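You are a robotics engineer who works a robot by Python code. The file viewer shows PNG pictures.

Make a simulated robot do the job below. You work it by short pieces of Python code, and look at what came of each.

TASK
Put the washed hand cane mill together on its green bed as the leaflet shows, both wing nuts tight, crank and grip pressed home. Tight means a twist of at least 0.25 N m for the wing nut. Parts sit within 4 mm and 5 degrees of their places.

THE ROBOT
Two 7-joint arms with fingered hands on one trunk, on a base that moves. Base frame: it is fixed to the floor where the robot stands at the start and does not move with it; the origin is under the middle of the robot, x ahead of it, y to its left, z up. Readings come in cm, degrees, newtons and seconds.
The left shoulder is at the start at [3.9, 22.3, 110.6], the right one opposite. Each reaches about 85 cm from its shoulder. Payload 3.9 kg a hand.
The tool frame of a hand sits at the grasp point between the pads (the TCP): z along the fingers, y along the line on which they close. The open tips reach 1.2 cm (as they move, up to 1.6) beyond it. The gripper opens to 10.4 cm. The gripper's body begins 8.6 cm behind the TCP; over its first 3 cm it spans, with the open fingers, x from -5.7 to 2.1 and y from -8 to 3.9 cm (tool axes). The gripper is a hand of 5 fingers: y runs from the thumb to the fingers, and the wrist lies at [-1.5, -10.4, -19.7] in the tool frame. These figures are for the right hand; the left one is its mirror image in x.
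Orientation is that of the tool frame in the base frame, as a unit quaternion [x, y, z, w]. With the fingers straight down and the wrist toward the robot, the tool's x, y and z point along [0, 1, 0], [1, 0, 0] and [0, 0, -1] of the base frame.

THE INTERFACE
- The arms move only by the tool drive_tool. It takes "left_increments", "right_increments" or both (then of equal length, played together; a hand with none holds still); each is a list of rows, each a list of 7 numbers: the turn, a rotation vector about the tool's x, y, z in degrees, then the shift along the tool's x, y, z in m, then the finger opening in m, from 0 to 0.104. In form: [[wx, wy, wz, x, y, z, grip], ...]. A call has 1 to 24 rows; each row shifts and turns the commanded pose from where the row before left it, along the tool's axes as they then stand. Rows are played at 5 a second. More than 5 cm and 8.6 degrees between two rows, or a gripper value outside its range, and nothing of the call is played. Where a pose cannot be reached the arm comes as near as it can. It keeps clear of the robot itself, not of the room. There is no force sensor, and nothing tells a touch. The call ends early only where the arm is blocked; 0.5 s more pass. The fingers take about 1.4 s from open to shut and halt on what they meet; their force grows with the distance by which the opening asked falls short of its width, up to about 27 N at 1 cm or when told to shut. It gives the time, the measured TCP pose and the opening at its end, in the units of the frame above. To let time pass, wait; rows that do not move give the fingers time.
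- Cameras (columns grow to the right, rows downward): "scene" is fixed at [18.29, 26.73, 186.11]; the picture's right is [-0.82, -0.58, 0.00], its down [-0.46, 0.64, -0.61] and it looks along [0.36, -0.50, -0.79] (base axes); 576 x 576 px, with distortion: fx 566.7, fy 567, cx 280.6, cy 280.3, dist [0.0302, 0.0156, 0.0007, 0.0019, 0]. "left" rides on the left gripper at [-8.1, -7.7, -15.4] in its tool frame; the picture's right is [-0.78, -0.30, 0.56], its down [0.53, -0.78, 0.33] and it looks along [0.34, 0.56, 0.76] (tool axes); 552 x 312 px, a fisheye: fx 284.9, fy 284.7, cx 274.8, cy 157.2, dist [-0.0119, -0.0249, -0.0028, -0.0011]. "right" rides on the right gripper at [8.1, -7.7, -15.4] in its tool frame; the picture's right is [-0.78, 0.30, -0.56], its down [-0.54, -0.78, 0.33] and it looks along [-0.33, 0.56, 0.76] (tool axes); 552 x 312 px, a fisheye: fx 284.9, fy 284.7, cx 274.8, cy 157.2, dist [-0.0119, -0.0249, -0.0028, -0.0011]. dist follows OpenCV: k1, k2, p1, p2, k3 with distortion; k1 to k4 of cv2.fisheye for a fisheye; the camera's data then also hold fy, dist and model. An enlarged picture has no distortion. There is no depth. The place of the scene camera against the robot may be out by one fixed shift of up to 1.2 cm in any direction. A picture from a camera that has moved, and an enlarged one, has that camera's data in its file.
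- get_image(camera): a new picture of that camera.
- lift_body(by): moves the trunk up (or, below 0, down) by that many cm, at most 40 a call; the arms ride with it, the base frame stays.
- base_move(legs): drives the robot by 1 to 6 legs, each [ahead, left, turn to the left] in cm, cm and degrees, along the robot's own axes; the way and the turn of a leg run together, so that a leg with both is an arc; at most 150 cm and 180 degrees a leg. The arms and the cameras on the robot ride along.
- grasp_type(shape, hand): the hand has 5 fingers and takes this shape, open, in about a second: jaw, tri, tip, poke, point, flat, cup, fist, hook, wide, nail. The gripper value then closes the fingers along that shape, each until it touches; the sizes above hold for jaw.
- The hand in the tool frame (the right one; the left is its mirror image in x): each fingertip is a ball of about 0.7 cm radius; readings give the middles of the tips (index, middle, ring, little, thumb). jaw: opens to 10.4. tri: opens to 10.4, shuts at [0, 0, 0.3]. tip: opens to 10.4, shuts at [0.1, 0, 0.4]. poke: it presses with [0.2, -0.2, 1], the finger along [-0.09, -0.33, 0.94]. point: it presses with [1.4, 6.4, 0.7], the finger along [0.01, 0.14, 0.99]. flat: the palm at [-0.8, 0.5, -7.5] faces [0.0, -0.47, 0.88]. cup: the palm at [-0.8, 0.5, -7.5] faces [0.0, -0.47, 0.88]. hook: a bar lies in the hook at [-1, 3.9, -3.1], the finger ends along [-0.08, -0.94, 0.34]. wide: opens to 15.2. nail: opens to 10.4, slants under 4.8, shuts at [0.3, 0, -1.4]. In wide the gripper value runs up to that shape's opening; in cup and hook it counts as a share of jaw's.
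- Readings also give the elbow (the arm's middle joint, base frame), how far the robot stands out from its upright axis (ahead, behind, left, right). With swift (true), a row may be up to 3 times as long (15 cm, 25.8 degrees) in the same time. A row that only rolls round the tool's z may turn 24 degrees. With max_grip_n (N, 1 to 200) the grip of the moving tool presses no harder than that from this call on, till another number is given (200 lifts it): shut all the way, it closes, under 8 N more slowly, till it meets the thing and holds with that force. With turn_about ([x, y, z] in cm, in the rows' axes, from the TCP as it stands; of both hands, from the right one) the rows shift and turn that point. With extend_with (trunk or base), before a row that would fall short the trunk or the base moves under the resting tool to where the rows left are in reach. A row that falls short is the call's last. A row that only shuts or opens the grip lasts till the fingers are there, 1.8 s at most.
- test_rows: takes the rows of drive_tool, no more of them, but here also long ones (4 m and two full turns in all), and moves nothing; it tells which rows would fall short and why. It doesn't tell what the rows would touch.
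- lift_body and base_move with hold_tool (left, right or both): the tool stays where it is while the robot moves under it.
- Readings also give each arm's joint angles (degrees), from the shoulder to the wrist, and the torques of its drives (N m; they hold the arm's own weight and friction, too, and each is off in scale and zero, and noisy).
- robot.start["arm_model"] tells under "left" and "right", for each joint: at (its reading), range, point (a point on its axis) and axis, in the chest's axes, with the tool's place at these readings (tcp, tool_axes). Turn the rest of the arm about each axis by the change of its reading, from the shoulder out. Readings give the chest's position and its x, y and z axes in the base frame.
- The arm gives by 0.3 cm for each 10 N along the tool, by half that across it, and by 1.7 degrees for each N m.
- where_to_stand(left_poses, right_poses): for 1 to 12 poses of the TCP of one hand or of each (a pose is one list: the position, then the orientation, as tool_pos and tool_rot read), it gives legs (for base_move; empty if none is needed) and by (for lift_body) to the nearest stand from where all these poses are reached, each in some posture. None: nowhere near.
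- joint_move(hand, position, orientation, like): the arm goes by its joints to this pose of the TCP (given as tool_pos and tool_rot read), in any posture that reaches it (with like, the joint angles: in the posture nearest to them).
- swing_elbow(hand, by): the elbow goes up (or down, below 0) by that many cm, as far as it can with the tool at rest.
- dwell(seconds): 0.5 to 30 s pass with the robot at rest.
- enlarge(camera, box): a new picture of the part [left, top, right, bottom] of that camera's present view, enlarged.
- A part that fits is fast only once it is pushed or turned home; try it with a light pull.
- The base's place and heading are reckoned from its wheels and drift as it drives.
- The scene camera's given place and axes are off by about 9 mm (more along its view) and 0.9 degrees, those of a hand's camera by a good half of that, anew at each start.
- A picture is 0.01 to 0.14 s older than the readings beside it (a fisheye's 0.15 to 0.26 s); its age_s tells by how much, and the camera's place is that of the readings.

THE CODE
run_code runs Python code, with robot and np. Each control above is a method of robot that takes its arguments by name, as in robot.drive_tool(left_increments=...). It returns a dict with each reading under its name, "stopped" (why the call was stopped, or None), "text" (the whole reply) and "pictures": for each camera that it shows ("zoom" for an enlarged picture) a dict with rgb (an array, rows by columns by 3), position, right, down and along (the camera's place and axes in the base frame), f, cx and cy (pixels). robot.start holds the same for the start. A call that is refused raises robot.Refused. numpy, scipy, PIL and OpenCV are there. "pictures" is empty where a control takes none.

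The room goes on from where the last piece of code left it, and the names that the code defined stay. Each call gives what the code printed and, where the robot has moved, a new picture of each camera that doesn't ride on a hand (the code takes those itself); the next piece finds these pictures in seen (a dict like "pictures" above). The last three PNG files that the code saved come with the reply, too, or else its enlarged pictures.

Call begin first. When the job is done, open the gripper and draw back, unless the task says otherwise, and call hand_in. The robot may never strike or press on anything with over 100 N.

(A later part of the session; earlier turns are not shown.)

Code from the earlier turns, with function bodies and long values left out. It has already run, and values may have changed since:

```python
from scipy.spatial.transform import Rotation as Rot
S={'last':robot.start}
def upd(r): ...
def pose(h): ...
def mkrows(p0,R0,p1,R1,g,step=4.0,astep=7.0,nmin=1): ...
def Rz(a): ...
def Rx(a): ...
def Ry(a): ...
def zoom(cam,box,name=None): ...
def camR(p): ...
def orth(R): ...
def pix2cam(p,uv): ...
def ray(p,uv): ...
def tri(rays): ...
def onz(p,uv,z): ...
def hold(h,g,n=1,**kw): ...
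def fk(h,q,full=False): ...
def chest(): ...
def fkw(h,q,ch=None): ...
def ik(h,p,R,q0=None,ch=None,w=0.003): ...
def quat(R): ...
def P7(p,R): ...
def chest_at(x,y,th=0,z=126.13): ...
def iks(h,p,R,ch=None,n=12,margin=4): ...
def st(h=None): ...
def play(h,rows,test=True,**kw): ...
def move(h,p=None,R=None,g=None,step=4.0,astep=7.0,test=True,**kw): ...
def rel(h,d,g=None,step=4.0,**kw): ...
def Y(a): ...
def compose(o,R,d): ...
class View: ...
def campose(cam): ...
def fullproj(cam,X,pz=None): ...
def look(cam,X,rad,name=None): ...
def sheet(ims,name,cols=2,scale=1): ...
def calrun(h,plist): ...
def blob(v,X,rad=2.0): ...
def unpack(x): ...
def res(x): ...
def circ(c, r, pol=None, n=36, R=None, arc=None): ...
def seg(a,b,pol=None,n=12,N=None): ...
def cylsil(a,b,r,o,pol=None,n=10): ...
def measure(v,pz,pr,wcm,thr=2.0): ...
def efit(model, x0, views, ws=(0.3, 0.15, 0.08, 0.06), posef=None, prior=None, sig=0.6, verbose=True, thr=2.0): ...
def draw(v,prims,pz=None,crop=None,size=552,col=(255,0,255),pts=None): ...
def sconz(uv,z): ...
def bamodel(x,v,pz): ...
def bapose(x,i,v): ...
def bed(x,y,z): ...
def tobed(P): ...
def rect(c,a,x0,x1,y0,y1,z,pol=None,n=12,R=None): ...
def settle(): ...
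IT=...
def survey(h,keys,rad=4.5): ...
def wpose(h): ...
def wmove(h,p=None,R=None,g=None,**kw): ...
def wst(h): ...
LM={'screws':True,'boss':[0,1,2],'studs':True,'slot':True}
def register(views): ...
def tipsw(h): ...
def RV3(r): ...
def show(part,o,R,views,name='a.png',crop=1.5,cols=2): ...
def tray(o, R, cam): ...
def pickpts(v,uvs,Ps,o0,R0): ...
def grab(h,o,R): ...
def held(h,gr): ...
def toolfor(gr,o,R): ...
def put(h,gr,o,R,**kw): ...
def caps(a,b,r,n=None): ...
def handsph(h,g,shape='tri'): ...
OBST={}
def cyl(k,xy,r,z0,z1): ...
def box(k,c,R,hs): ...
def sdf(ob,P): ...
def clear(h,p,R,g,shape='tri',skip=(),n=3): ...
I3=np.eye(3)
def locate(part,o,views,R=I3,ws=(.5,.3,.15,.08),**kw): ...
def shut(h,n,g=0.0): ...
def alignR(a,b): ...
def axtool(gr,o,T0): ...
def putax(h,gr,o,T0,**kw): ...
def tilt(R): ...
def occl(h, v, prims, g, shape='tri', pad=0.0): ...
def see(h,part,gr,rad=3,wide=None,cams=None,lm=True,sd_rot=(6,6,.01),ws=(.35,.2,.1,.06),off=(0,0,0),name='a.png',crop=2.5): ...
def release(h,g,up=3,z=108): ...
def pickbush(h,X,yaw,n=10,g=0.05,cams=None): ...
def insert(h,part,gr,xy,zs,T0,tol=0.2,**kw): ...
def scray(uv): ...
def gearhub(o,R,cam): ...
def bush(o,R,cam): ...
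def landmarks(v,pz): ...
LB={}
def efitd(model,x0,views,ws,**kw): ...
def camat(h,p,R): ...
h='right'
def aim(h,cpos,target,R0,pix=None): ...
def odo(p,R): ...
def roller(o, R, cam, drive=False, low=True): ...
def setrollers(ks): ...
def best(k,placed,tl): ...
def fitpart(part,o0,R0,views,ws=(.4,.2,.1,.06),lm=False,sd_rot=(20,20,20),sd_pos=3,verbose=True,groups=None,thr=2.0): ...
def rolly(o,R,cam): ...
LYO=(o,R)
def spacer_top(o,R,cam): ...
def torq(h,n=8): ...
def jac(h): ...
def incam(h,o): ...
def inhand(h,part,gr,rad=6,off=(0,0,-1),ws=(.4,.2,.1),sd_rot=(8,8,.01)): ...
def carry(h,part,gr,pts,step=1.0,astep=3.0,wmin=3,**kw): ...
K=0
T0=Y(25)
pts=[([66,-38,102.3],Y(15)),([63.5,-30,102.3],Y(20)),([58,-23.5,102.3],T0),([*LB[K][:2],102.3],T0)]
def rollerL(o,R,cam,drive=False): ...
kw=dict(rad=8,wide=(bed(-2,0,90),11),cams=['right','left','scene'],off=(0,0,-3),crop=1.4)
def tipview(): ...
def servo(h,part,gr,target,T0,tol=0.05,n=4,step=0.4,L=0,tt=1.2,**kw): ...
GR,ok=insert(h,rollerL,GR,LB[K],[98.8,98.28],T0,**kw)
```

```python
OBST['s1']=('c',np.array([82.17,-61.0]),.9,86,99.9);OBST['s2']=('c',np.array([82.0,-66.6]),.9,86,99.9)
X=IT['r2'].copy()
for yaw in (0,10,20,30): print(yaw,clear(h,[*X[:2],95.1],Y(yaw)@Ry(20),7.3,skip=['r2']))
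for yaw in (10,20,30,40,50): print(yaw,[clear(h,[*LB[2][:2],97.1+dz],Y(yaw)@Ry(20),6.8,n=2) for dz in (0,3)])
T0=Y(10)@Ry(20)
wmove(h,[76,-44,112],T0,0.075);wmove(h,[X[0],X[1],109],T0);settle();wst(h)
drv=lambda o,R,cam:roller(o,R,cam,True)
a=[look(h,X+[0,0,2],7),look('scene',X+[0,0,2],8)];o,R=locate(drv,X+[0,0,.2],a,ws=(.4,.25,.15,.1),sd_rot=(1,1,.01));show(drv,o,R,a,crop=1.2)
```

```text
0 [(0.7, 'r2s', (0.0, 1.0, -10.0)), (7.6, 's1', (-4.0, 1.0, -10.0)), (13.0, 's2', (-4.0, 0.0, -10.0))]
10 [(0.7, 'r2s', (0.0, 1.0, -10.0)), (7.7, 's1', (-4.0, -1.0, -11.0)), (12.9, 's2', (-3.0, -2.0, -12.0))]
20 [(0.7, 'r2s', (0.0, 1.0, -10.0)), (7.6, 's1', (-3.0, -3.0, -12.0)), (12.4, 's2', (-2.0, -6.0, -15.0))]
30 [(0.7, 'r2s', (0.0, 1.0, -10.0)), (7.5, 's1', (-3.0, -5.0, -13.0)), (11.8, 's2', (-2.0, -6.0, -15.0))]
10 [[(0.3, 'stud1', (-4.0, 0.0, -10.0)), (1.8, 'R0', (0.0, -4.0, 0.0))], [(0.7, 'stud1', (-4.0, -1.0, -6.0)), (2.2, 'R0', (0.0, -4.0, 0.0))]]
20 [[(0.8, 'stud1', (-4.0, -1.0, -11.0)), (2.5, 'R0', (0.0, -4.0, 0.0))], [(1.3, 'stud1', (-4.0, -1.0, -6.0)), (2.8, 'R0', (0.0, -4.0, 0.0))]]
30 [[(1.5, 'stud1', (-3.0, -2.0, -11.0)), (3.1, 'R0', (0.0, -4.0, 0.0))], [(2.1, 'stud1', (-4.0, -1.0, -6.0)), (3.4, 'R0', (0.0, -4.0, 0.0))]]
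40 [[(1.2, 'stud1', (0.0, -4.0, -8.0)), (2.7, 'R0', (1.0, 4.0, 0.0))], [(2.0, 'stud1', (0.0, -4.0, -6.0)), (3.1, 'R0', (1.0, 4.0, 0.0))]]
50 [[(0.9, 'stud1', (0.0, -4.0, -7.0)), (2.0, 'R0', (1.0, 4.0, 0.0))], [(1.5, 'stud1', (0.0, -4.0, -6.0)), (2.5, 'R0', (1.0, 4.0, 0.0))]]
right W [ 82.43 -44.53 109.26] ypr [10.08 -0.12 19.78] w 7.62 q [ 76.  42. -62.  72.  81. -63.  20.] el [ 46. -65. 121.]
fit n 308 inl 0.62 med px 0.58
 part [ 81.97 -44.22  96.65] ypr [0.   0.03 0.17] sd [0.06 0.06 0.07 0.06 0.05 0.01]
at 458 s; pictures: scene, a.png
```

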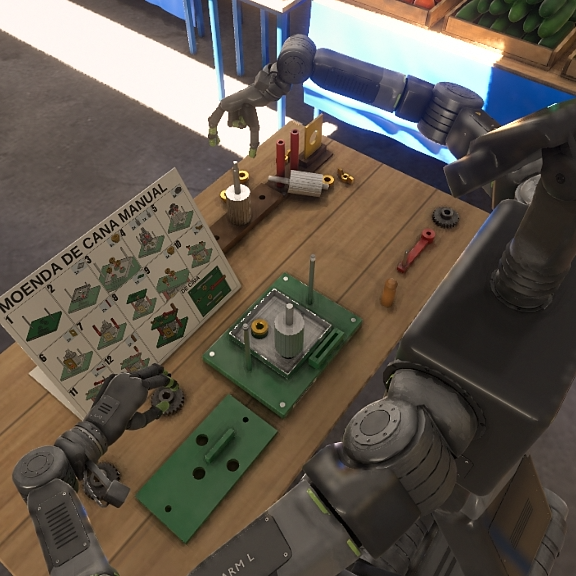

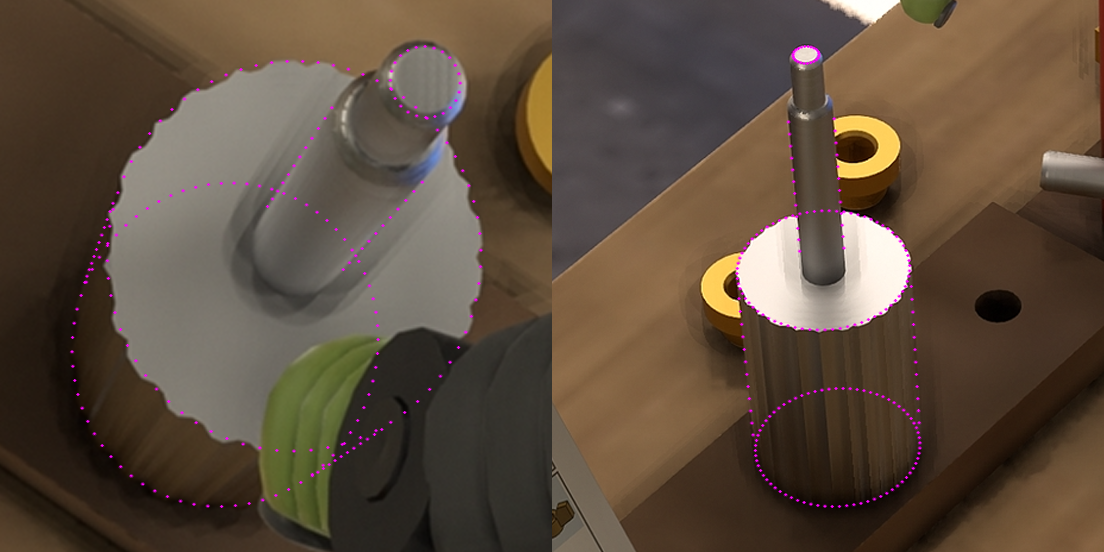

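```python
P=o+[0,0,-1.6]-T0@[0,0,.33]
wmove(h,P+[0,0,5],T0,step=1.2);settle()
a=[look(h,X+[0,0,2],7),look('scene',X+[0,0,2],8)];o,R=locate(drv,o,a,ws=(.4,.25,.15,.1),sd_rot=(1,1,.01));P=o+[0,0,-1.6]-T0@[0,0,.33]
wmove(h,P,T0,step=0.7);wst(h)
shut(h,200);upd(robot.dwell(seconds=1.5))
GR=grab(h,o,R)
rel(h,[0,0,0.9],step=0.3)
GR,oi,_=inhand(h,drv,GR)
play(h,[[0,0,0,0.002,0,-0.0055,0.0],[0,0,0,-0.002,0,0.0055,0.0]]*5)
GR,oi,_=inhand(h,drv,GR)
GR=see(h,drv,GR,rad=7.5,lm=False,ws=(.5,.3,.15,.1),crop=1.2,off=(0,0,1));print(S['last']['right_fingertips'])
```

```text
fit n 320 inl 0.63 med px 0.56
 part [ 82.03 -44.27  96.59] ypr [0.   0.11 0.23] sd [0.06 0.06 0.07 0.06 0.06 0.01]
right W [ 82.28 -44.28  95.3 ] ypr [10.2   0.12 19.71] w 7.62 q [ 63.  40. -64.  67.  79. -48.  15.] el [ 45. -64. 115.]
grip 4.33 [[0.91, 2.97, 0.38], [-0.86, 3.22, 0.44], [-2.46, -0.72, -6.27], [-3.57, -0.67, -6.84], [-0.01, -3.21, 0.25]]
  t 468.5 w 4.18 inl 0.57 in hand [ 0.18 -0.17 -1.38] axis [18.71 -0.79]
  t 471.5 w 4.17 inl 0.61 in hand [ 0.24 -0.16 -1.36] axis [19.21 -0.24]
n 301 inl 0.71 bed [ 27.75 -19.81  97.52] tilt [-0.   -0.84] sd [0.06 0.06 0.07] in hand [ 0.36 -0.25 -1.2 ] dev [-0.12  0.06 -0.16  0.22 -0.09  0.12]
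[[0.92, 2.88, 0.38], [-0.81, 3.17, 0.37], [-2.49, -0.43, -6.65], [-3.68, -0.59, -7.06], [0.12, -3.26, 0.32]]
at 472 s; pictures: scene, a.png
```

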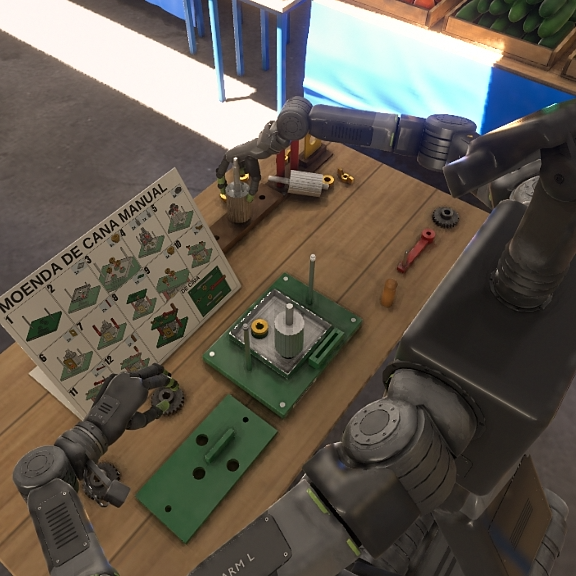

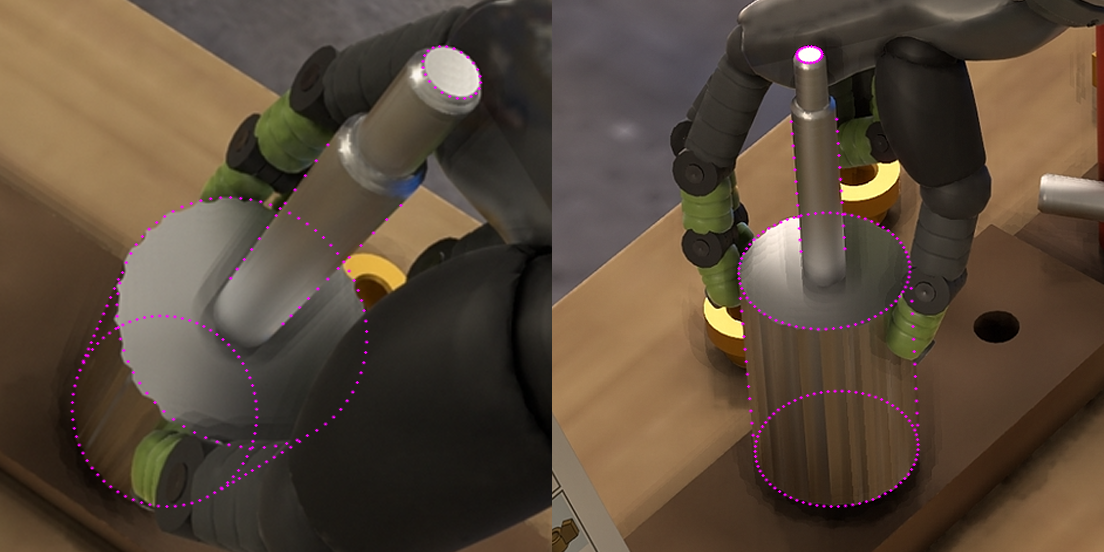

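```python
OBST.pop('r2');OBST.pop('r2s')
o=see.pose[0];K=2;T1=Y(30)@Ry(20)
pts=[([o[0],o[1],99.6],T0),([77,-44,99.6],T0),([71,-42,99.6],Y(20)@Ry(20)),([66.5,-36,102.3],T1),([63,-28,102.3],T1),([58.5,-26,102.3],T1),([*LB[K][:2],102.2],T1)]
for p,T in pts: print(clear(h,*axtool(GR,p,T),5.4,n=2))
GR=carry(h,drv,GR,pts,step=0.6)
drvL=lambda o,R,cam:rollerL(o,R,cam,True)
LM['extra']=[lambda v,pz:[circ([51.18,-21.46,98.3],2.745,None,48),circ([51.18,-21.46,103.58],.57,None,16)]]
kw=dict(rad=9,wide=(bed(-2,0,91),11),cams=['right','left','scene'],off=(0,0,-1),crop=1.3)
GR=see(h,drvL,GR,ws=(.4,.25,.15,.1),**kw)
sheet([tipview()]+[draw(v,landmarks(v,v.pose())) for v in see.views[3:]],'b.png',3)
```

```text
[(9.8, 's1', (-4.0, 1.0, -10.0)), (14.4, 'leaflet', (1.0, 3.0, 0.0))]
[(9.8, 's1', (-4.0, 2.0, -9.0)), (12.6, 'leaflet', (1.0, 3.0, 0.0))]
[(9.6, 'leaflet', (1.0, 5.0, -1.0)), (13.6, 's1', (-4.0, 2.0, -9.0))]
[(6.8, 'leaflet', (1.0, 5.0, -1.0)), (8.3, 'stud1', (0.0, -4.0, -2.0))]
[(4.5, 'stud1', (0.0, -4.0, -2.0)), (8.1, 'leaflet', (-1.0, 5.0, -1.0))]
[(3.2, 'stud1', (0.0, -4.0, -6.0)), (4.5, 'R0', (0.0, -3.0, 0.0))]
[(2.7, 'stud1', (-4.0, -1.0, -5.0)), (3.4, 'R0', (0.0, -3.0, 0.0))]
  t 472.7 w 4.17 inl 0.59 in hand [ 0.23 -0.16 -1.36] axis [19.08 -0.24]
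  t 474.5 w 4.14 inl 0.60 in hand [ 0.17 -0.18 -1.37] axis [17.83 -0.53]
  t 477.3 w 4.19 inl 0.59 in hand [ 0.19 -0.17 -1.37] axis [17.24 -0.34]
  t 480.6 w 4.13 inl 0.59 in hand [ 0.17 -0.16 -1.35] axis [17.41 -0.36]
  t 484.7 w 4.13 inl 0.59 in hand [ 0.22 -0.19 -1.39] axis [17.19 -0.22]
  t 488.7 w 4.1 inl 0.61 in hand [ 0.1  -0.14 -1.35] axis [16.9   0.26]
  t 491.6 w 4.1 inl 0.58 in hand [ 0.08 -0.14 -1.35] axis [16.89  0.22]
  t 494.7 w 4.1 inl 0.57 in hand [ 0.07 -0.14 -1.34] axis [16.72  0.34]
n 1246 inl 0.74 bed [  0.09  -2.56 102.12] tilt [-0.71 -0.28] sd [0. 0. 0.] in hand [-0.03 -0.07 -0.85] dev [-0.02  0.12  0.07  0.16  0.08 -0.01]
at 495 s; pictures: scene, a.png, b.png
```

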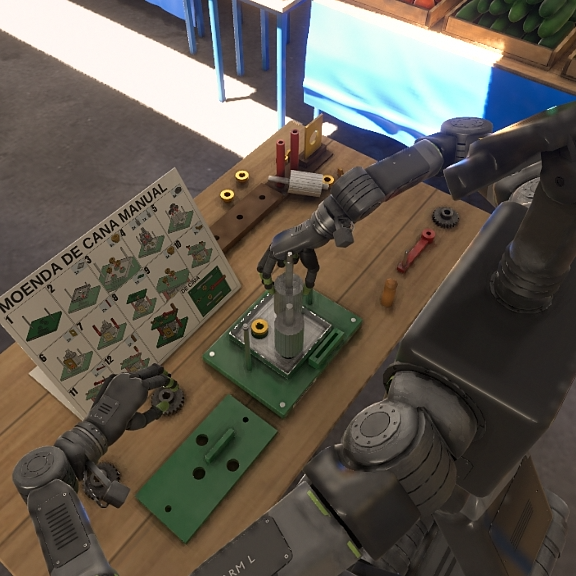

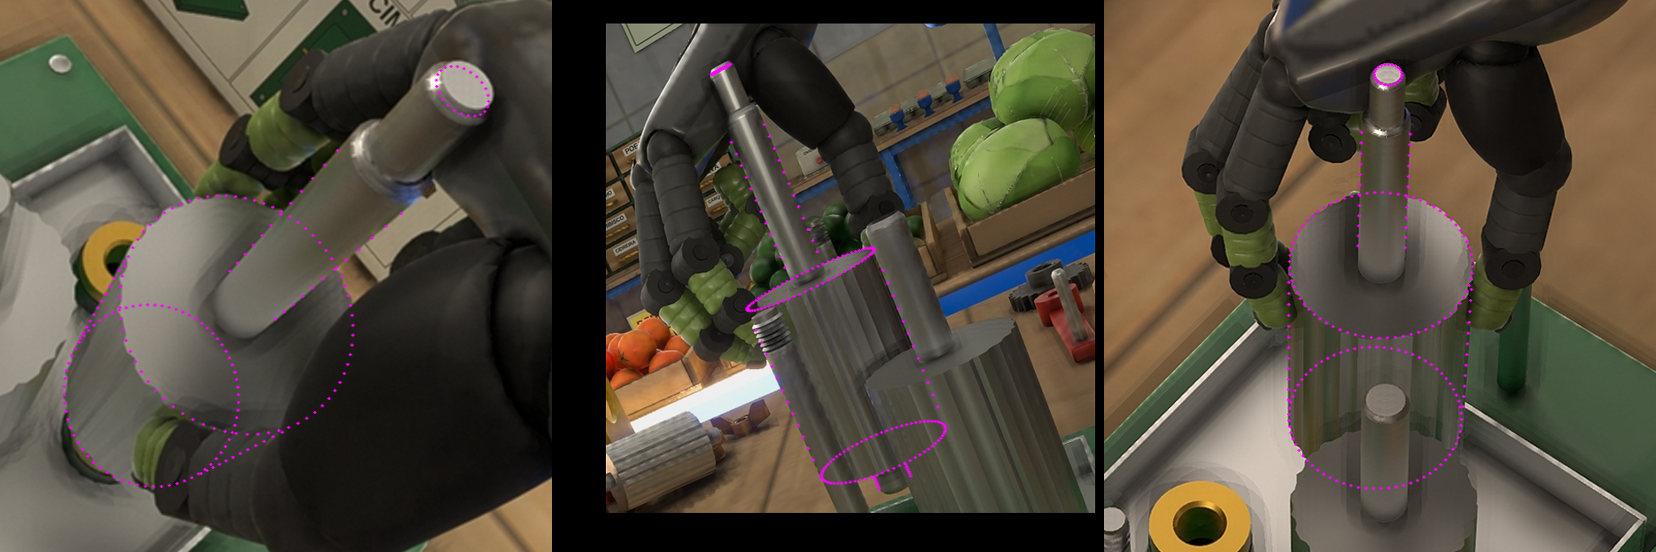

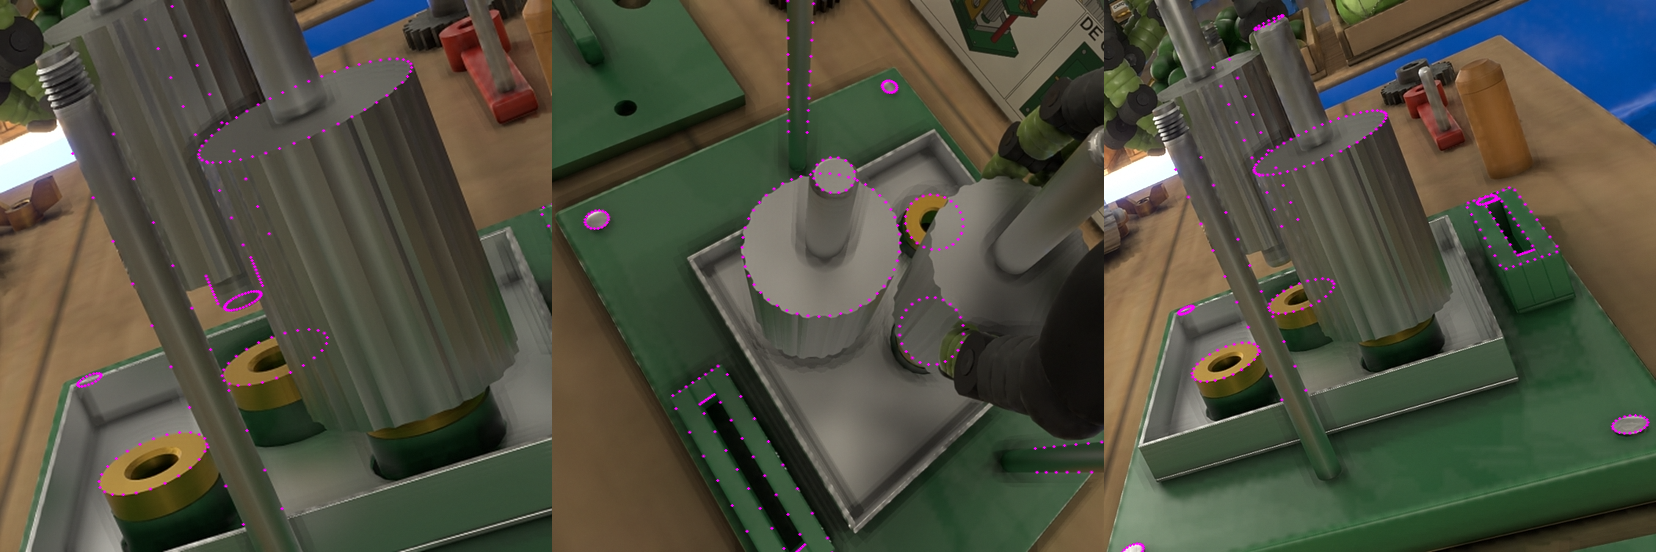

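```python
LM['bush'].pop(2)
GR=servo(h,drvL,GR,np.r_[LB[K][:2],100.45],T1,tol=0.1,L=9.7,n=3,**kw)
GR,ok=insert(h,drvL,GR,LB[K],[99.5,98.8,98.28],T1,**kw)
sheet([tipview()],'b.png')
```

```text
n 1210 inl 0.76 bed [  0.01  -2.39 100.36] tilt [ 0.12 -0.28] sd [0. 0. 0.] in hand [ 0.04 -0.14 -0.9 ] dev [0.05 0.14 0.05 0.03 0.04 0.09]
   err [-0.02  0.13]
n 1235 inl 0.78 bed [ -0.04  -2.47 100.46] tilt [-0.02  0.05] sd [0. 0. 0.] in hand [-0.03 -0.04 -0.9 ] dev [ 0.    0.12  0.11  0.12  0.12 -0.06]
   err [-0.05  0.  ]
n 1220 inl 0.78 bed [-0.01 -2.52 99.48] tilt [-0.34 -0.58] sd [0. 0. 0.] in hand [-0.05 -0.1  -0.84] dev [-0.01  0.2   0.12  0.09  0.17  0.  ]
n 1211 inl 0.76 bed [-0.11 -2.39 98.83] tilt [0.15 0.8 ] sd [0. 0. 0.] in hand [ 0.18 -0.08 -0.95] dev [-0.03  0.05 -0.    0.14  0.12 -0.  ]
n 1222 inl 0.75 bed [-0.07 -2.53 98.31] tilt [0.26 0.16] sd [0.   0.   0.01] in hand [ 0.15 -0.16 -0.86] dev [0.02 0.11 0.07 0.12 0.09 0.03]
at 503 s; pictures: scene, a.png, b.png
```

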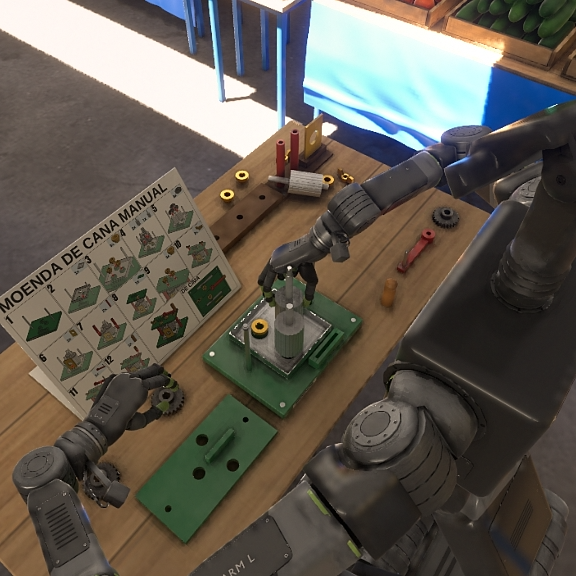

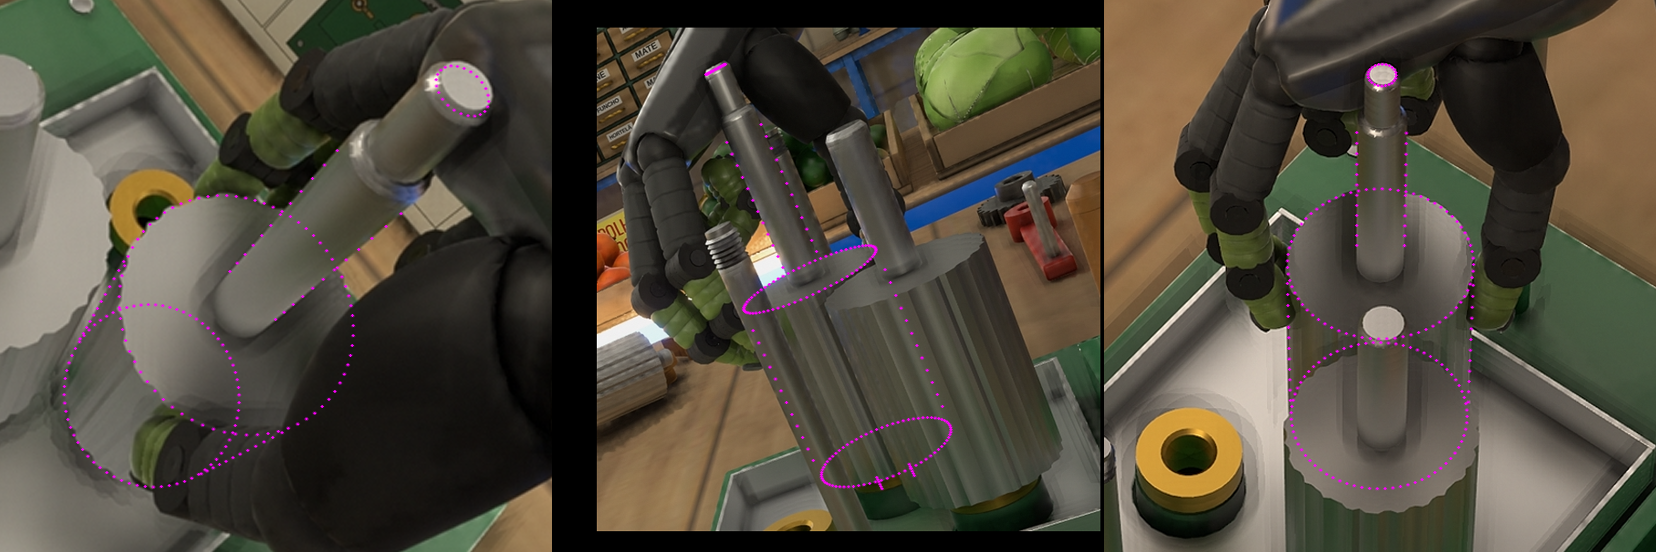

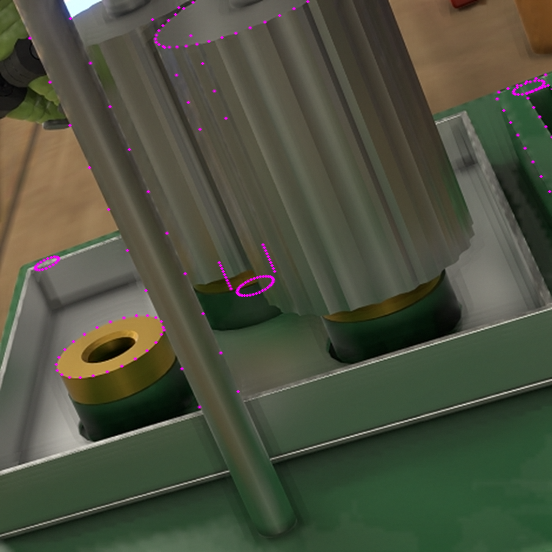

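```python
hold(h,0.047);hold(h,0.056);hold(h,0.067,2)
rel(h,[0,0,3],step=0.8);rel(h,[0,0,9],step=1.5);setrollers([0,2])
wmove(h,[62,-32,112],Y(25),step=2);wmove(h,[70,-50,112],Y(0));settle()
a=[look(c,bed(0,-2.5,98),10) for c in ['left','scene']];w=look('left',bed(-2,0,90),11);w.lmonly=True
o,R=fitpart(drv,np.r_[LB[2][:2],98.3],I3,a+[w],ws=(.3,.15,.1),lm=True,sd_rot=(3,3,.01));print(tobed(o),tilt(R));show(drv,o,R,a,crop=1.3)
cyl('b3',IT['b3'],1.65,86,88.3)
o,R=LYO;z=R[:,2];az=np.degrees(np.arctan2(z[1],z[0]))
for beta in (0,10):
  for dd in (3,3.5,4):
    T=Y(az-90)@Ry(-beta);P=o-z*dd+T@[0,0,0.2]
    print(beta,dd,(T.T@z),clear(h,P,T,6.8),ik(h,*odo(P,T)))
```

```text
fit n 818 inl 0.79 med px 0.37
 part [ 54.72 -26.28  98.28] ypr [-0.   -0.09  0.04] sd [0.   0.01 0.01 0.06 0.04 0.01]
[[ 0.   -2.56 98.28]] [-0.09 -0.04]
0 3 [ 0.99  0.   -0.11] [(0.5, 's2', (1.0, 5.0, -1.0)), (2.4, 's1', (0.0, 2.0, -9.0)), (3.2, 'b3', (-1.0, 4.0, 0.0))] (array([ 59.04,  44.66, -70.18,  74.64,  32.54, -81.09,  92.23]), np.float64(0.0024908287630152604))
0 3.5 [ 0.99  0.   -0.11] [(0.9, 's2', (1.0, 5.0, -1.0)), (2.7, 'b3', (-1.0, 4.0, 0.0)), (2.9, 's1', (0.0, 2.0, -9.0))] (array([ 58.59,  45.5 , -70.05,  75.71,  32.54, -81.14,  92.48]), np.float64(0.0024864722797804497))
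0 4 [ 0.99  0.   -0.11] [(1.3, 's2', (1.0, 5.0, -1.0)), (2.2, 'b3', (-1.0, 4.0, 0.0)), (3.4, 's1', (0.0, 2.0, -9.0))] (array([ 58.15,  46.33, -69.93,  76.75,  32.55, -81.16,  92.73]), np.float64(0.0024864359240413655))
10 3 [ 0.96  0.   -0.28] [(0.2, 's2', (1.0, 5.0, -4.0)), (0.9, 's1', (0.0, 2.0, -9.0)), (3.1, 'b3', (-1.0, 4.0, 0.0))] (array([ 63.5 ,  38.87, -74.53,  66.13,  34.25, -86.95,  85.81]), np.float64(0.002677350698432798))
10 3.5 [ 0.96  0.   -0.28] [(0.5, 's2', (1.0, 5.0, -4.0)), (1.4, 's1', (0.0, 2.0, -9.0)), (2.7, 'b3', (-1.0, 4.0, 0.0))] (array([ 63.07,  39.77, -74.37,  67.39,  34.21, -87.13,  86.09]), np.float64(0.00260476231744544))
10 4 [ 0.96  0.   -0.28] [(0.9, 's2', (1.0, 5.0, -4.0)), (1.9, 's1', (0.0, 2.0, -9.0)), (2.2, 'b3', (-1.0, 4.0, 0.0))] (array([ 62.65,  40.66, -74.22,  68.62,  34.17, -87.29,  86.36]), np.float64(0.002541426351538713))
at 513 s; pictures: scene, a.png
```

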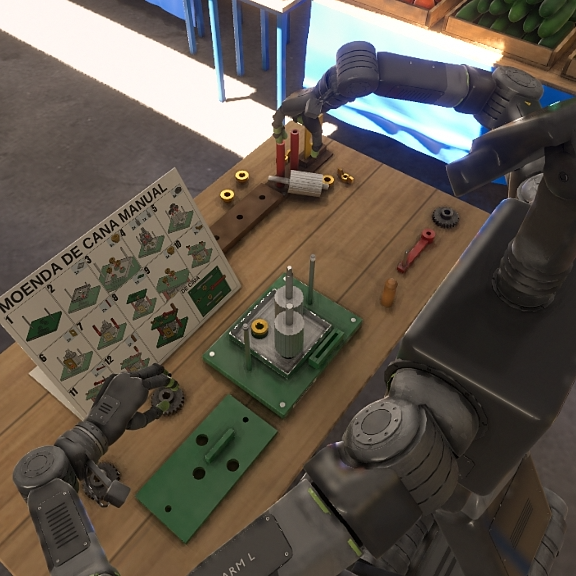

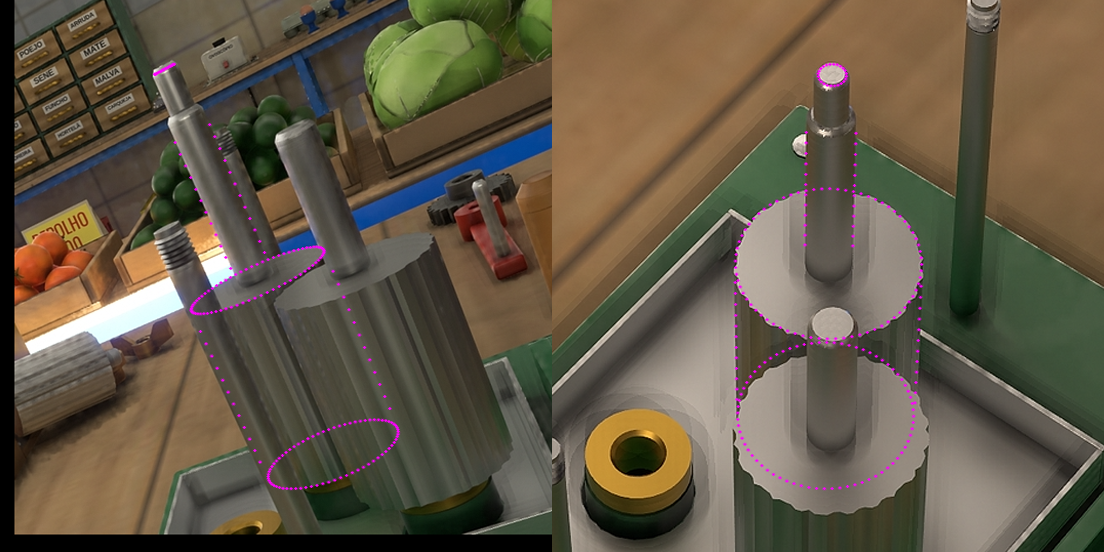

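```python
beta=6;dd=3.8;TG=Y(az-90)@Ry(-beta);PG=o-z*dd+TG@[0,0,0.15]
grp=(TG.T@(o-PG),TG.T@R)
q=ik(h,*odo(PG,TG))[0]
def upT(azi,gr):
    T=np.c_[[0,0,1],[np.sin(np.radians(azi)),-np.cos(np.radians(azi)),0],[np.cos(np.radians(azi)),np.sin(np.radians(azi)),0]]
    return alignR(T@gr[1][:,2],np.array([0,0,1.]))@T
for azi in (15,31,45,60):
    p,T=axtool(grp,[82.2,-44.4,96.4],upT(azi,grp));qq,e=ik(h,*odo(p,T),q0=q);c,C=chest();pts=fk(h,qq,True)[2]
    print(azi,p,qq.round(0),round(e,2),'elbow',(C@pts[3]+c).round(0),'wrist',(C@pts[5]+c).round(0),clear(h,p,T,6.8,n=2))
wmove(h,[72,-58,108],Y(-40),0.07);wmove(h,PG+[-1,-.6,12],TG);wmove(h,PG+[0,0,6],TG,step=1.5);settle();wst(h)
a=[look(h,PG,8),look('scene',PG,8)];o,R=fitpart(rolly,*LYO,a,ws=(.4,.25,.15,.1),sd_rot=(3,3,3));show(rolly,o,R,a,crop=1.4)
```

```text
15 [ 82.34 -44.36  92.57] [ 26.  24. -45.  81. -47. -58. 172.] 0.01 elbow [ 36. -56.  99.] wrist [ 61. -39.  95.] [(3.1, 'stud1', (-2.0, -10.0, -20.0)), (6.9, 'R2', (-2.0, -10.0, -20.0))]
31 [ 82.33 -44.32  92.57] [ 24.  31. -44.  83. -44. -37. 172.] 0.01 elbow [ 34. -60. 101.] wrist [ 60. -45.  95.] [(7.8, 'stud1', (-2.0, -10.0, -20.0)), (8.3, 's1', (-1.0, 5.0, -4.0))]
45 [ 82.3  -44.3   92.57] [ 16.  20. -14.  79.  15. -10.  90.] 0.01 elbow [ 31. -55.  97.] wrist [ 61. -51.  95.] [(7.1, 's1', (-4.0, 2.0, -9.0)), (11.9, 'leaflet', (0.0, -5.0, -2.0))]
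60 [ 82.27 -44.27  92.57] [ 34.  41. -53.  70.  41.   8.  96.] 0.0 elbow [ 36. -64. 106.] wrist [ 64. -56.  95.] [(5.2, 's1', (-4.0, 2.0, -9.0)), (10.2, 'b3', (-2.0, -6.0, -15.0))]
right W [ 75.85 -62.22  95.18] ypr [-58.67  -0.06  -5.73] w 7.05 q [ 68.  46. -73.  77.  37. -91.  87.] el [ 44. -66. 117.]
fit n 257 inl 0.75 med px 0.39
 part [ 78.95 -60.2   89.89] ypr [-52.19  46.89 -80.79] sd [0.06 0.07 0.07 2.38 1.42 0.32]
at 518 s; pictures: scene, a.png
```

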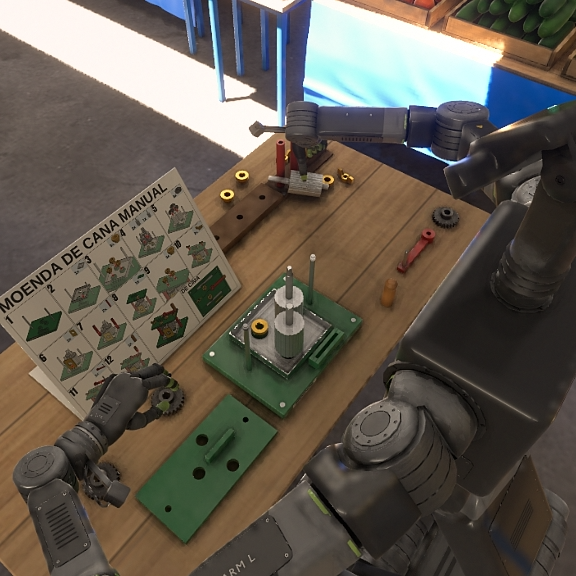

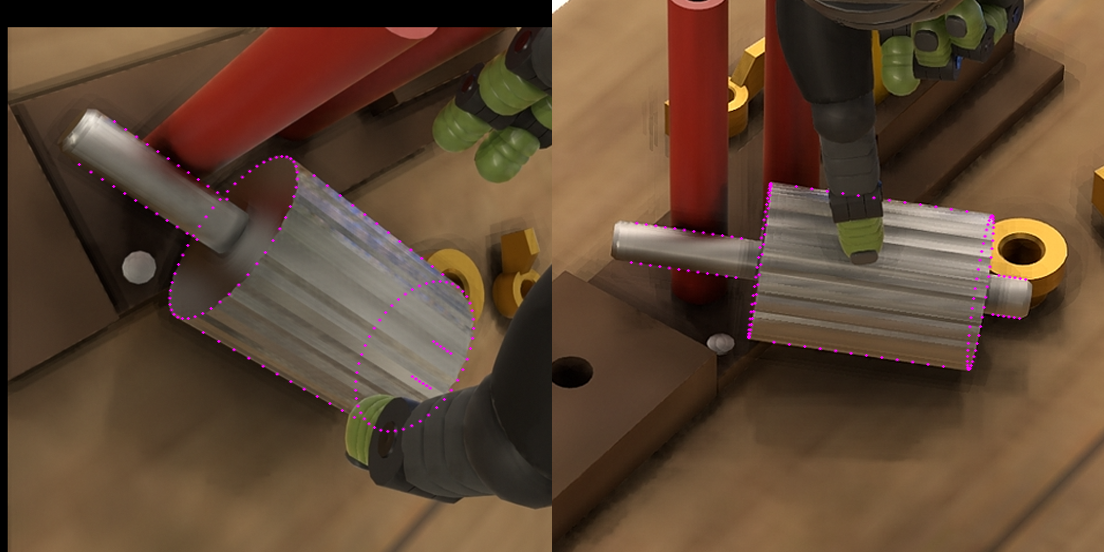

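```python
z=R[:,2];PG=o-z*dd+TG@[0,0,0.15]
wmove(h,PG+[0,0,2],TG,step=0.8);wmove(h,PG,TG,step=0.5);wst(h);print(PG)
shut(h,200);upd(robot.dwell(seconds=1.0));print(S['last']['right_fingertips'])
GR=grab(h,o,R)
rel(h,[-.3,0,2.5],step=0.4)
GR=see(h,rolly,GR,rad=8,lm=False,ws=(.6,.4,.25,.15,.1),crop=1.3,off=-3*z,sd_rot=(6,6,6));print(S['last']['right_fingertips'],GR[1][:,2])
```

```text
right W [ 75.71 -62.19  89.4 ] ypr [-59.11  -0.16  -5.88] w 7.05 q [ 63.  43. -75.  72.  35. -85.  90.] el [ 43. -65. 115.]
[ 75.7  -62.15  89.33]
grip 4.72 [[0.79, 3.1, 0.45], [-0.89, 3.15, 0.27], [-2.53, -0.74, -5.91], [-3.53, -0.81, -6.49], [-0.01, -3.22, 0.34]]
[[0.79, 3.1, 0.45], [-0.86, 3.22, 0.39], [-2.5, -0.58, -6.51], [-3.61, -0.58, -6.94], [-0.03, -3.23, 0.36]]
n 232 inl 0.78 bed [ 24.79 -35.46  92.37] tilt [49.05 29.03] sd [0.06 0.07 0.07] in hand [ 3.66 -0.27 -1.01] dev [ 0.25  0.11  0.19 -0.13  0.1   0.09]
[[0.79, 3.1, 0.45], [-0.86, 3.22, 0.39], [-2.48, -0.39, -6.49], [-3.69, -0.63, -7.08], [-0.03, -3.23, 0.36]] [ 0.98  0.01 -0.21]
at 526 s; pictures: scene, a.png
```

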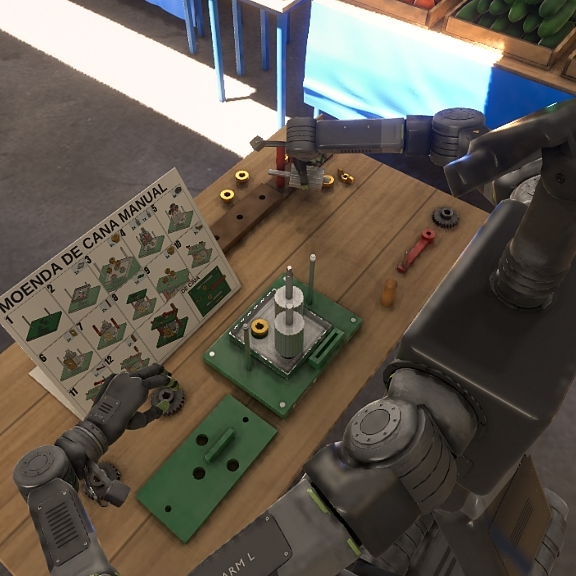

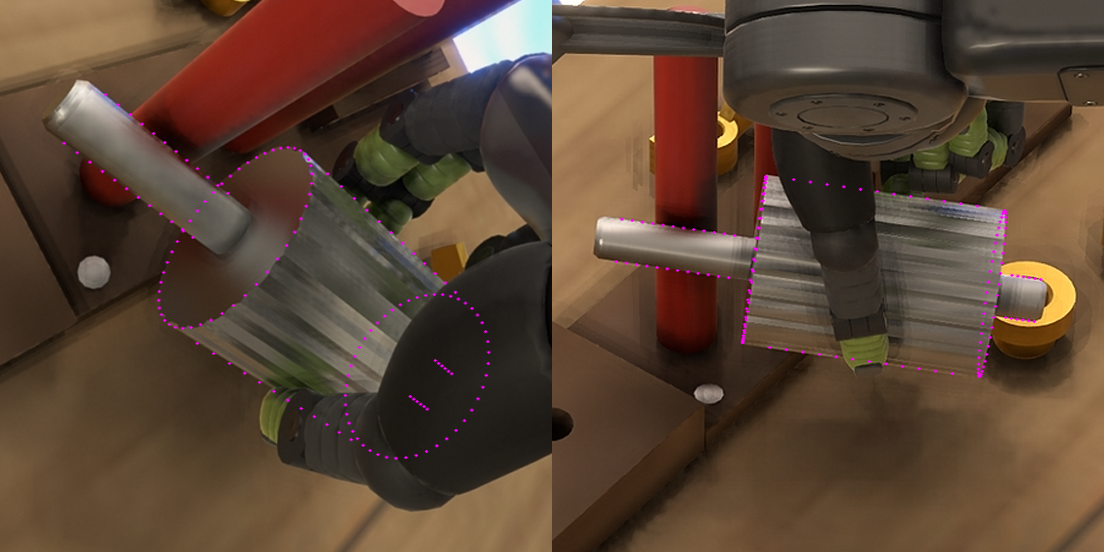

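```python
from scipy.spatial.transform import Slerp
def ih(): 
    global GR
    GR,oi,inl=inhand(h,rolly,GR,rad=8,off=-3*held(h,GR)[1][:,2],sd_rot=(6,6,6));wst(h)
    assert S['last'][h+'_grip_width']>3.3
    return oi
p,T=wpose(h);o0=ih()
wmove(h,[72,-56,93],T,step=0.7);ih()
TU=upT(45,GR);sl=Slerp([0,1],Rot.from_matrix([T,TU]))
for f_ in (.25,.5,.75,1):
    pp=np.array([72,-56,93])*(1-f_)+np.array([75,-50,96.5])*f_
    wmove(h,pp,sl(f_).as_matrix(),step=0.7,astep=2.5);oi=ih()
    if np.linalg.norm(oi-o0)>0.7: print('moved in hand');break
sheet([draw(inhand.v,rolly(*inhand.pose,inhand.v.pose()[0])),look('scene',wpose(h)[0],10)],'a.png')
```

```text
t 526.2 w 4.4 inl 0.80 in hand [ 3.93 -0.34 -1.31] axis [56.03 -0.7 ]
right W [ 75.51 -62.    91.77] ypr [-59.01  -0.03  -6.32] w 4.4 q [ 65.  44. -74.  76.  36. -88.  89.] el [ 43. -66. 116.]
  t 529.4 w 4.39 inl 0.65 in hand [ 3.88 -0.29 -1.22] axis [55.87 -1.22]
right W [ 71.99 -55.97  93.05] ypr [-59.    -0.06  -6.21] w 4.39 q [ 64.  44. -75.  89.  36. -98.  98.] el [ 44. -66. 116.]
  t 532.1 w 4.42 inl 0.70 in hand [ 3.88 -0.37 -1.34] axis [55.77 -1.49]
right W [ 72.59 -54.53  93.83] ypr [-55.79   2.02  14.56] w 4.42 q [ 57.  54. -69. 101.  33. -82. 108.] el [ 38. -69. 115.]
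  t 534.9 w 4.31 inl 0.80 in hand [ 3.85 -0.34 -1.37] axis [55.65 -1.32]
right W [ 73.72 -53.07  94.9 ] ypr [-52.     3.44  35.02] w 4.31 q [ 49.  62. -66. 107.  25. -60. 122.] el [ 34. -72. 116.]
  t 537.7 w 4.31 inl 0.69 in hand [ 3.77 -0.18 -1.21] axis [55.42 -1.71]
right W [ 74.18 -51.47  95.45] ypr [-48.71   2.18  56.2 ] w 4.31 q [ 35.  64. -59. 107.   1. -40. 145.] el [ 31. -73. 113.]
  t 540.4 w 4.31 inl 0.79 in hand [ 3.83 -0.32 -1.45] axis [55.45 -0.96]
right W [ 74.98 -49.96  96.57] ypr [-45.39   0.43  76.57] w 4.31 q [  9.  49. -29. 100. -26. -20. 158.] el [ 26. -68. 104.]
at 540 s; pictures: scene, a.png
```

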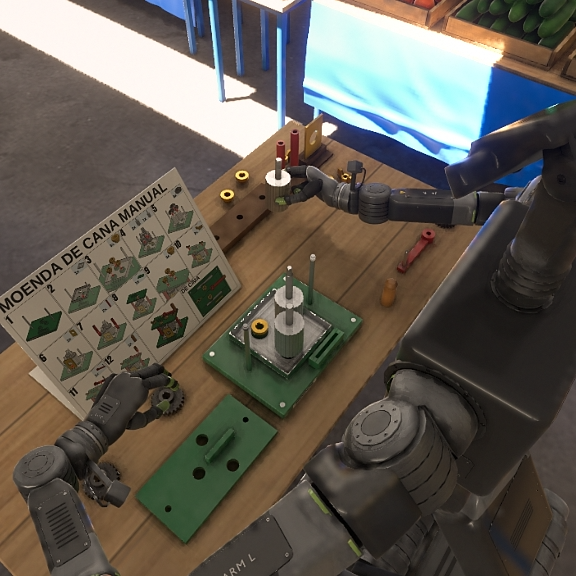

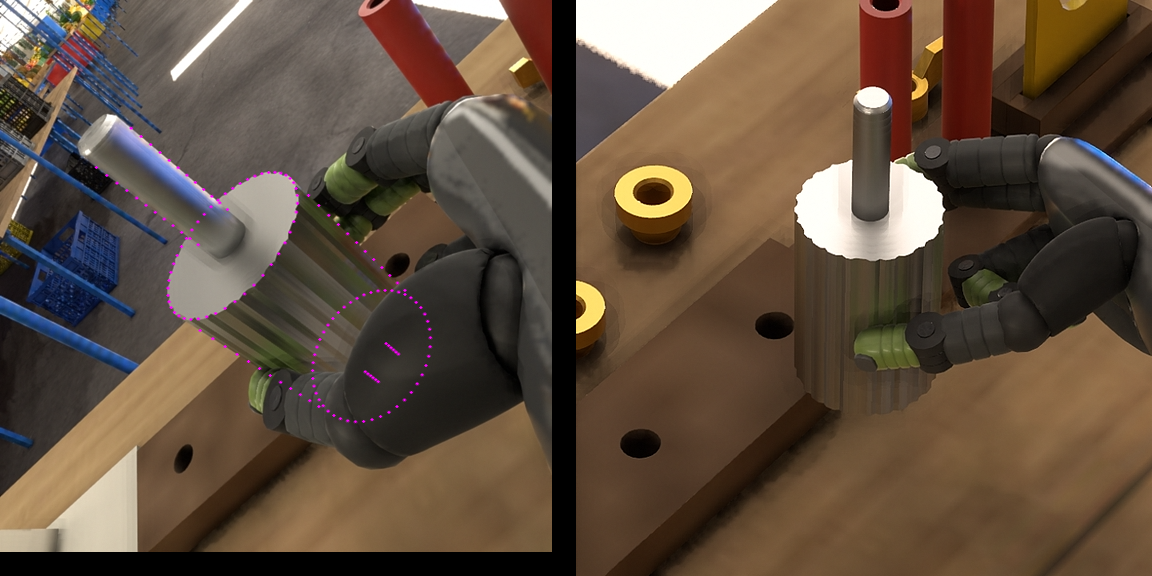

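```python
r=upd(robot.swing_elbow(hand='right',by=6));ih()
HOLES=[np.array(x_) for x_ in [[82.40,-35.87,88.35],[82.17,-44.38,88.35],[81.93,-52.87,88.35]]]
settle();vs=[look('scene',HOLES[1],11),look(h,HOLES[1],8)]
mod=lambda x,v,pz:[circ([x[0]-k*.235,x[1]-k*8.5,x[2]],x[3],('L',-1),32) for k in(-1,0,1)]
x=efitd(mod,[*HOLES[1],.78],vs,(.4,.25,.15,.08));print(x)
HOLES=[np.array([x[0]-k*.235,x[1]-k*8.5,x[2]]) for k in(-1,0,1)];HR=x[3]
sheet([draw(v,mod(x,0,0)) for v in vs],'b.png')
LMbed=dict(LM)
LM.update(screws=False,boss=[],studs=False,slot=False,bush={},extra=[lambda v,pz:[circ(c_,HR,('L',-1),32) for c_ in HOLES]])
putax(h,GR,[*HOLES[1][:2],100.0],TU,step=0.6);ih()
GR=see(h,roller,GR,rad=9,wide=(HOLES[0]*.5+HOLES[1]*.5,8),off=(0,0,-3),crop=1.3,ws=(.6,.4,.25,.15,.1));print(see.pose[0]-HOLES[1])
```

```text
t 541.8 w 4.31 inl 0.85 in hand [ 3.83 -0.32 -1.45] axis [55.49 -0.85]
right W [ 75.   -50.    96.49] ypr [-44.86   0.58  76.34] w 4.31 q [ 12.  52. -34. 100. -32. -20. 167.] el [ 27. -69. 105.]
fit n 152 inl 0.98 med px 0.11
[ 82.1  -44.38  88.36   0.8 ]
  t 547.3 w 4.3 inl 0.73 in hand [ 3.44 -0.33 -1.95] axis [53.17 -1.3 ]
right W [ 82.31 -44.69  96.07] ypr [-45.28   0.65  75.42] w 4.3 q [ 24.  37. -36.  88. -17. -22. 144.] el [ 34. -63. 102.]
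n 409 inl 0.82 bed [ 27.51 -20.37  99.89] tilt [-5.45 -5.17] sd [0.01 0.01 0.02] in hand [ 3.56 -0.35 -1.5 ] dev [-0.    0.03 -0.02  0.03 -0.03 -0.03]
[-0.38 -0.46 11.54]
at 548 s; pictures: scene, b.png, a.png
```

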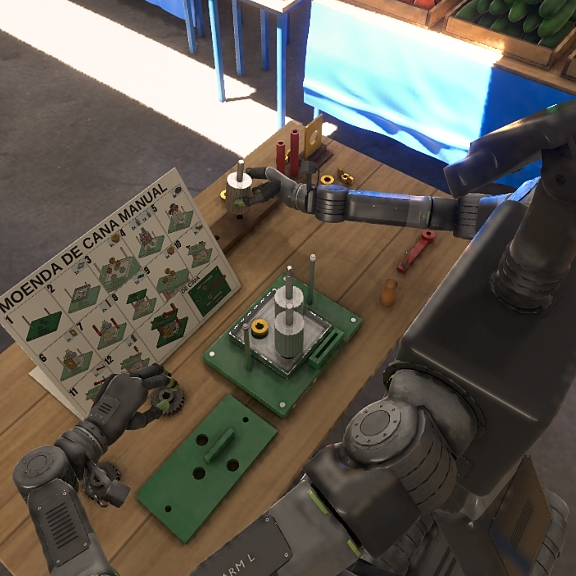

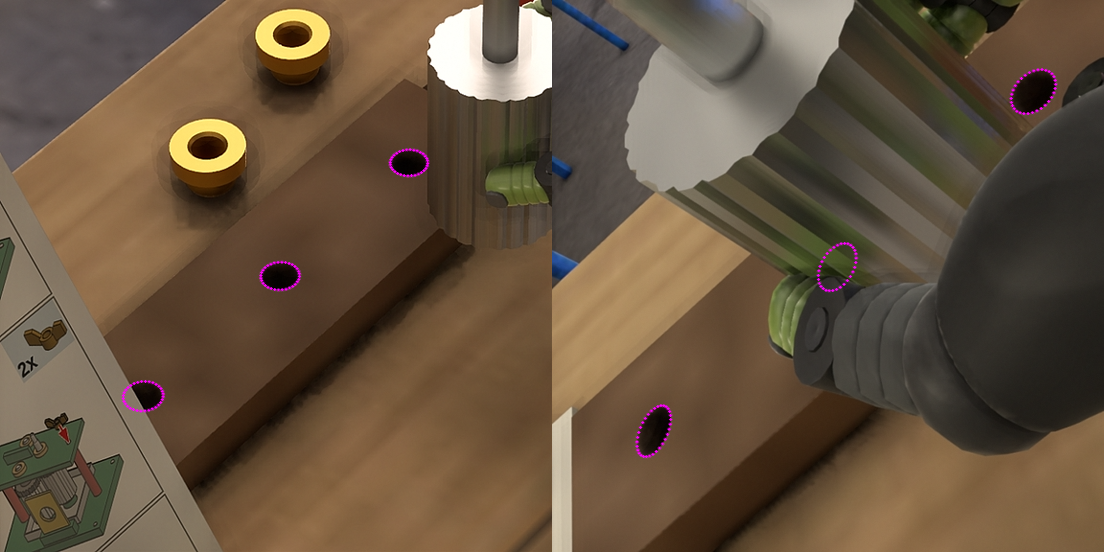

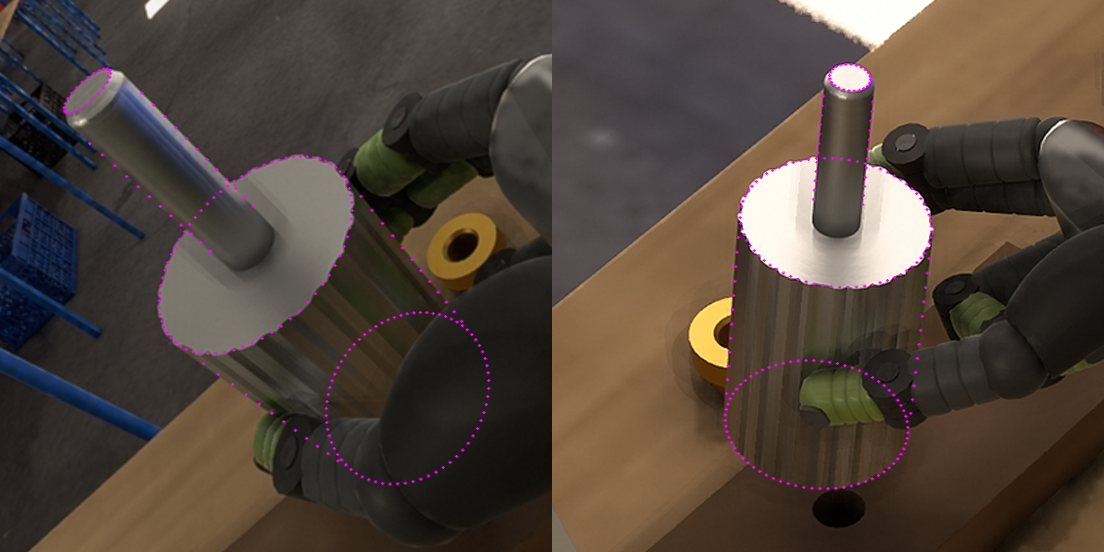

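```python
kw=dict(rad=9,wide=(HOLES[0]*.5+HOLES[1]*.5,8),off=(0,0,-3),crop=1.3,ws=(.5,.3,.15,.1))
GR=servo(h,roller,GR,np.r_[HOLES[1][:2],99.0],TU,tol=0.2,L=9.7,n=2,step=0.25,**kw)
GR=servo(h,roller,GR,np.r_[HOLES[1][:2],98.4],TU,tol=0.1,L=9.7,n=3,step=0.25,**kw)
print(GR[1][:,2]);wst(h)
```

```text
n 402 inl 0.85 bed [ 28.01 -19.9   99.01] tilt [ 0.39 -0.96] sd [0.01 0.01 0.02] in hand [ 3.54 -0.06 -1.57] dev [ 0.08  0.    0.04  0.03 -0.01 -0.1 ]
   err [0.06 0.15]
n 401 inl 0.82 bed [ 27.75 -19.96  98.38] tilt [-1.05  0.81] sd [0.01 0.01 0.02] in hand [ 3.43 -0.18 -1.56] dev [-0.    0.02 -0.05  0.04 -0.1  -0.01]
   err [ 0.05 -0.2 ]
n 398 inl 0.80 bed [ 27.93 -19.88  98.43] tilt [ 0.54 -0.99] sd [0.01 0.01 0.02] in hand [ 3.55 -0.24 -1.55] dev [ 0.16  0.03  0.01  0.12  0.01 -0.02]
   err [-0.04  0.18]
n 399 inl 0.83 bed [ 27.94 -19.83  98.38] tilt [ 0.06 -0.23] sd [0.01 0.01 0.02] in hand [ 3.52 -0.2  -1.68] dev [ 0.05 -0.01  0.01  0.08 -0.04 -0.03]
   err [0.05 0.1 ]
[ 0.92  0.   -0.39]
right W [ 82.42 -44.34  94.48] ypr [-45.08   0.18  66.94] w 4.3 q [ 30.  41. -46.  88.  -9. -28. 139.] el [ 35. -65. 105.]
at 555 s; pictures: scene, a.png
```

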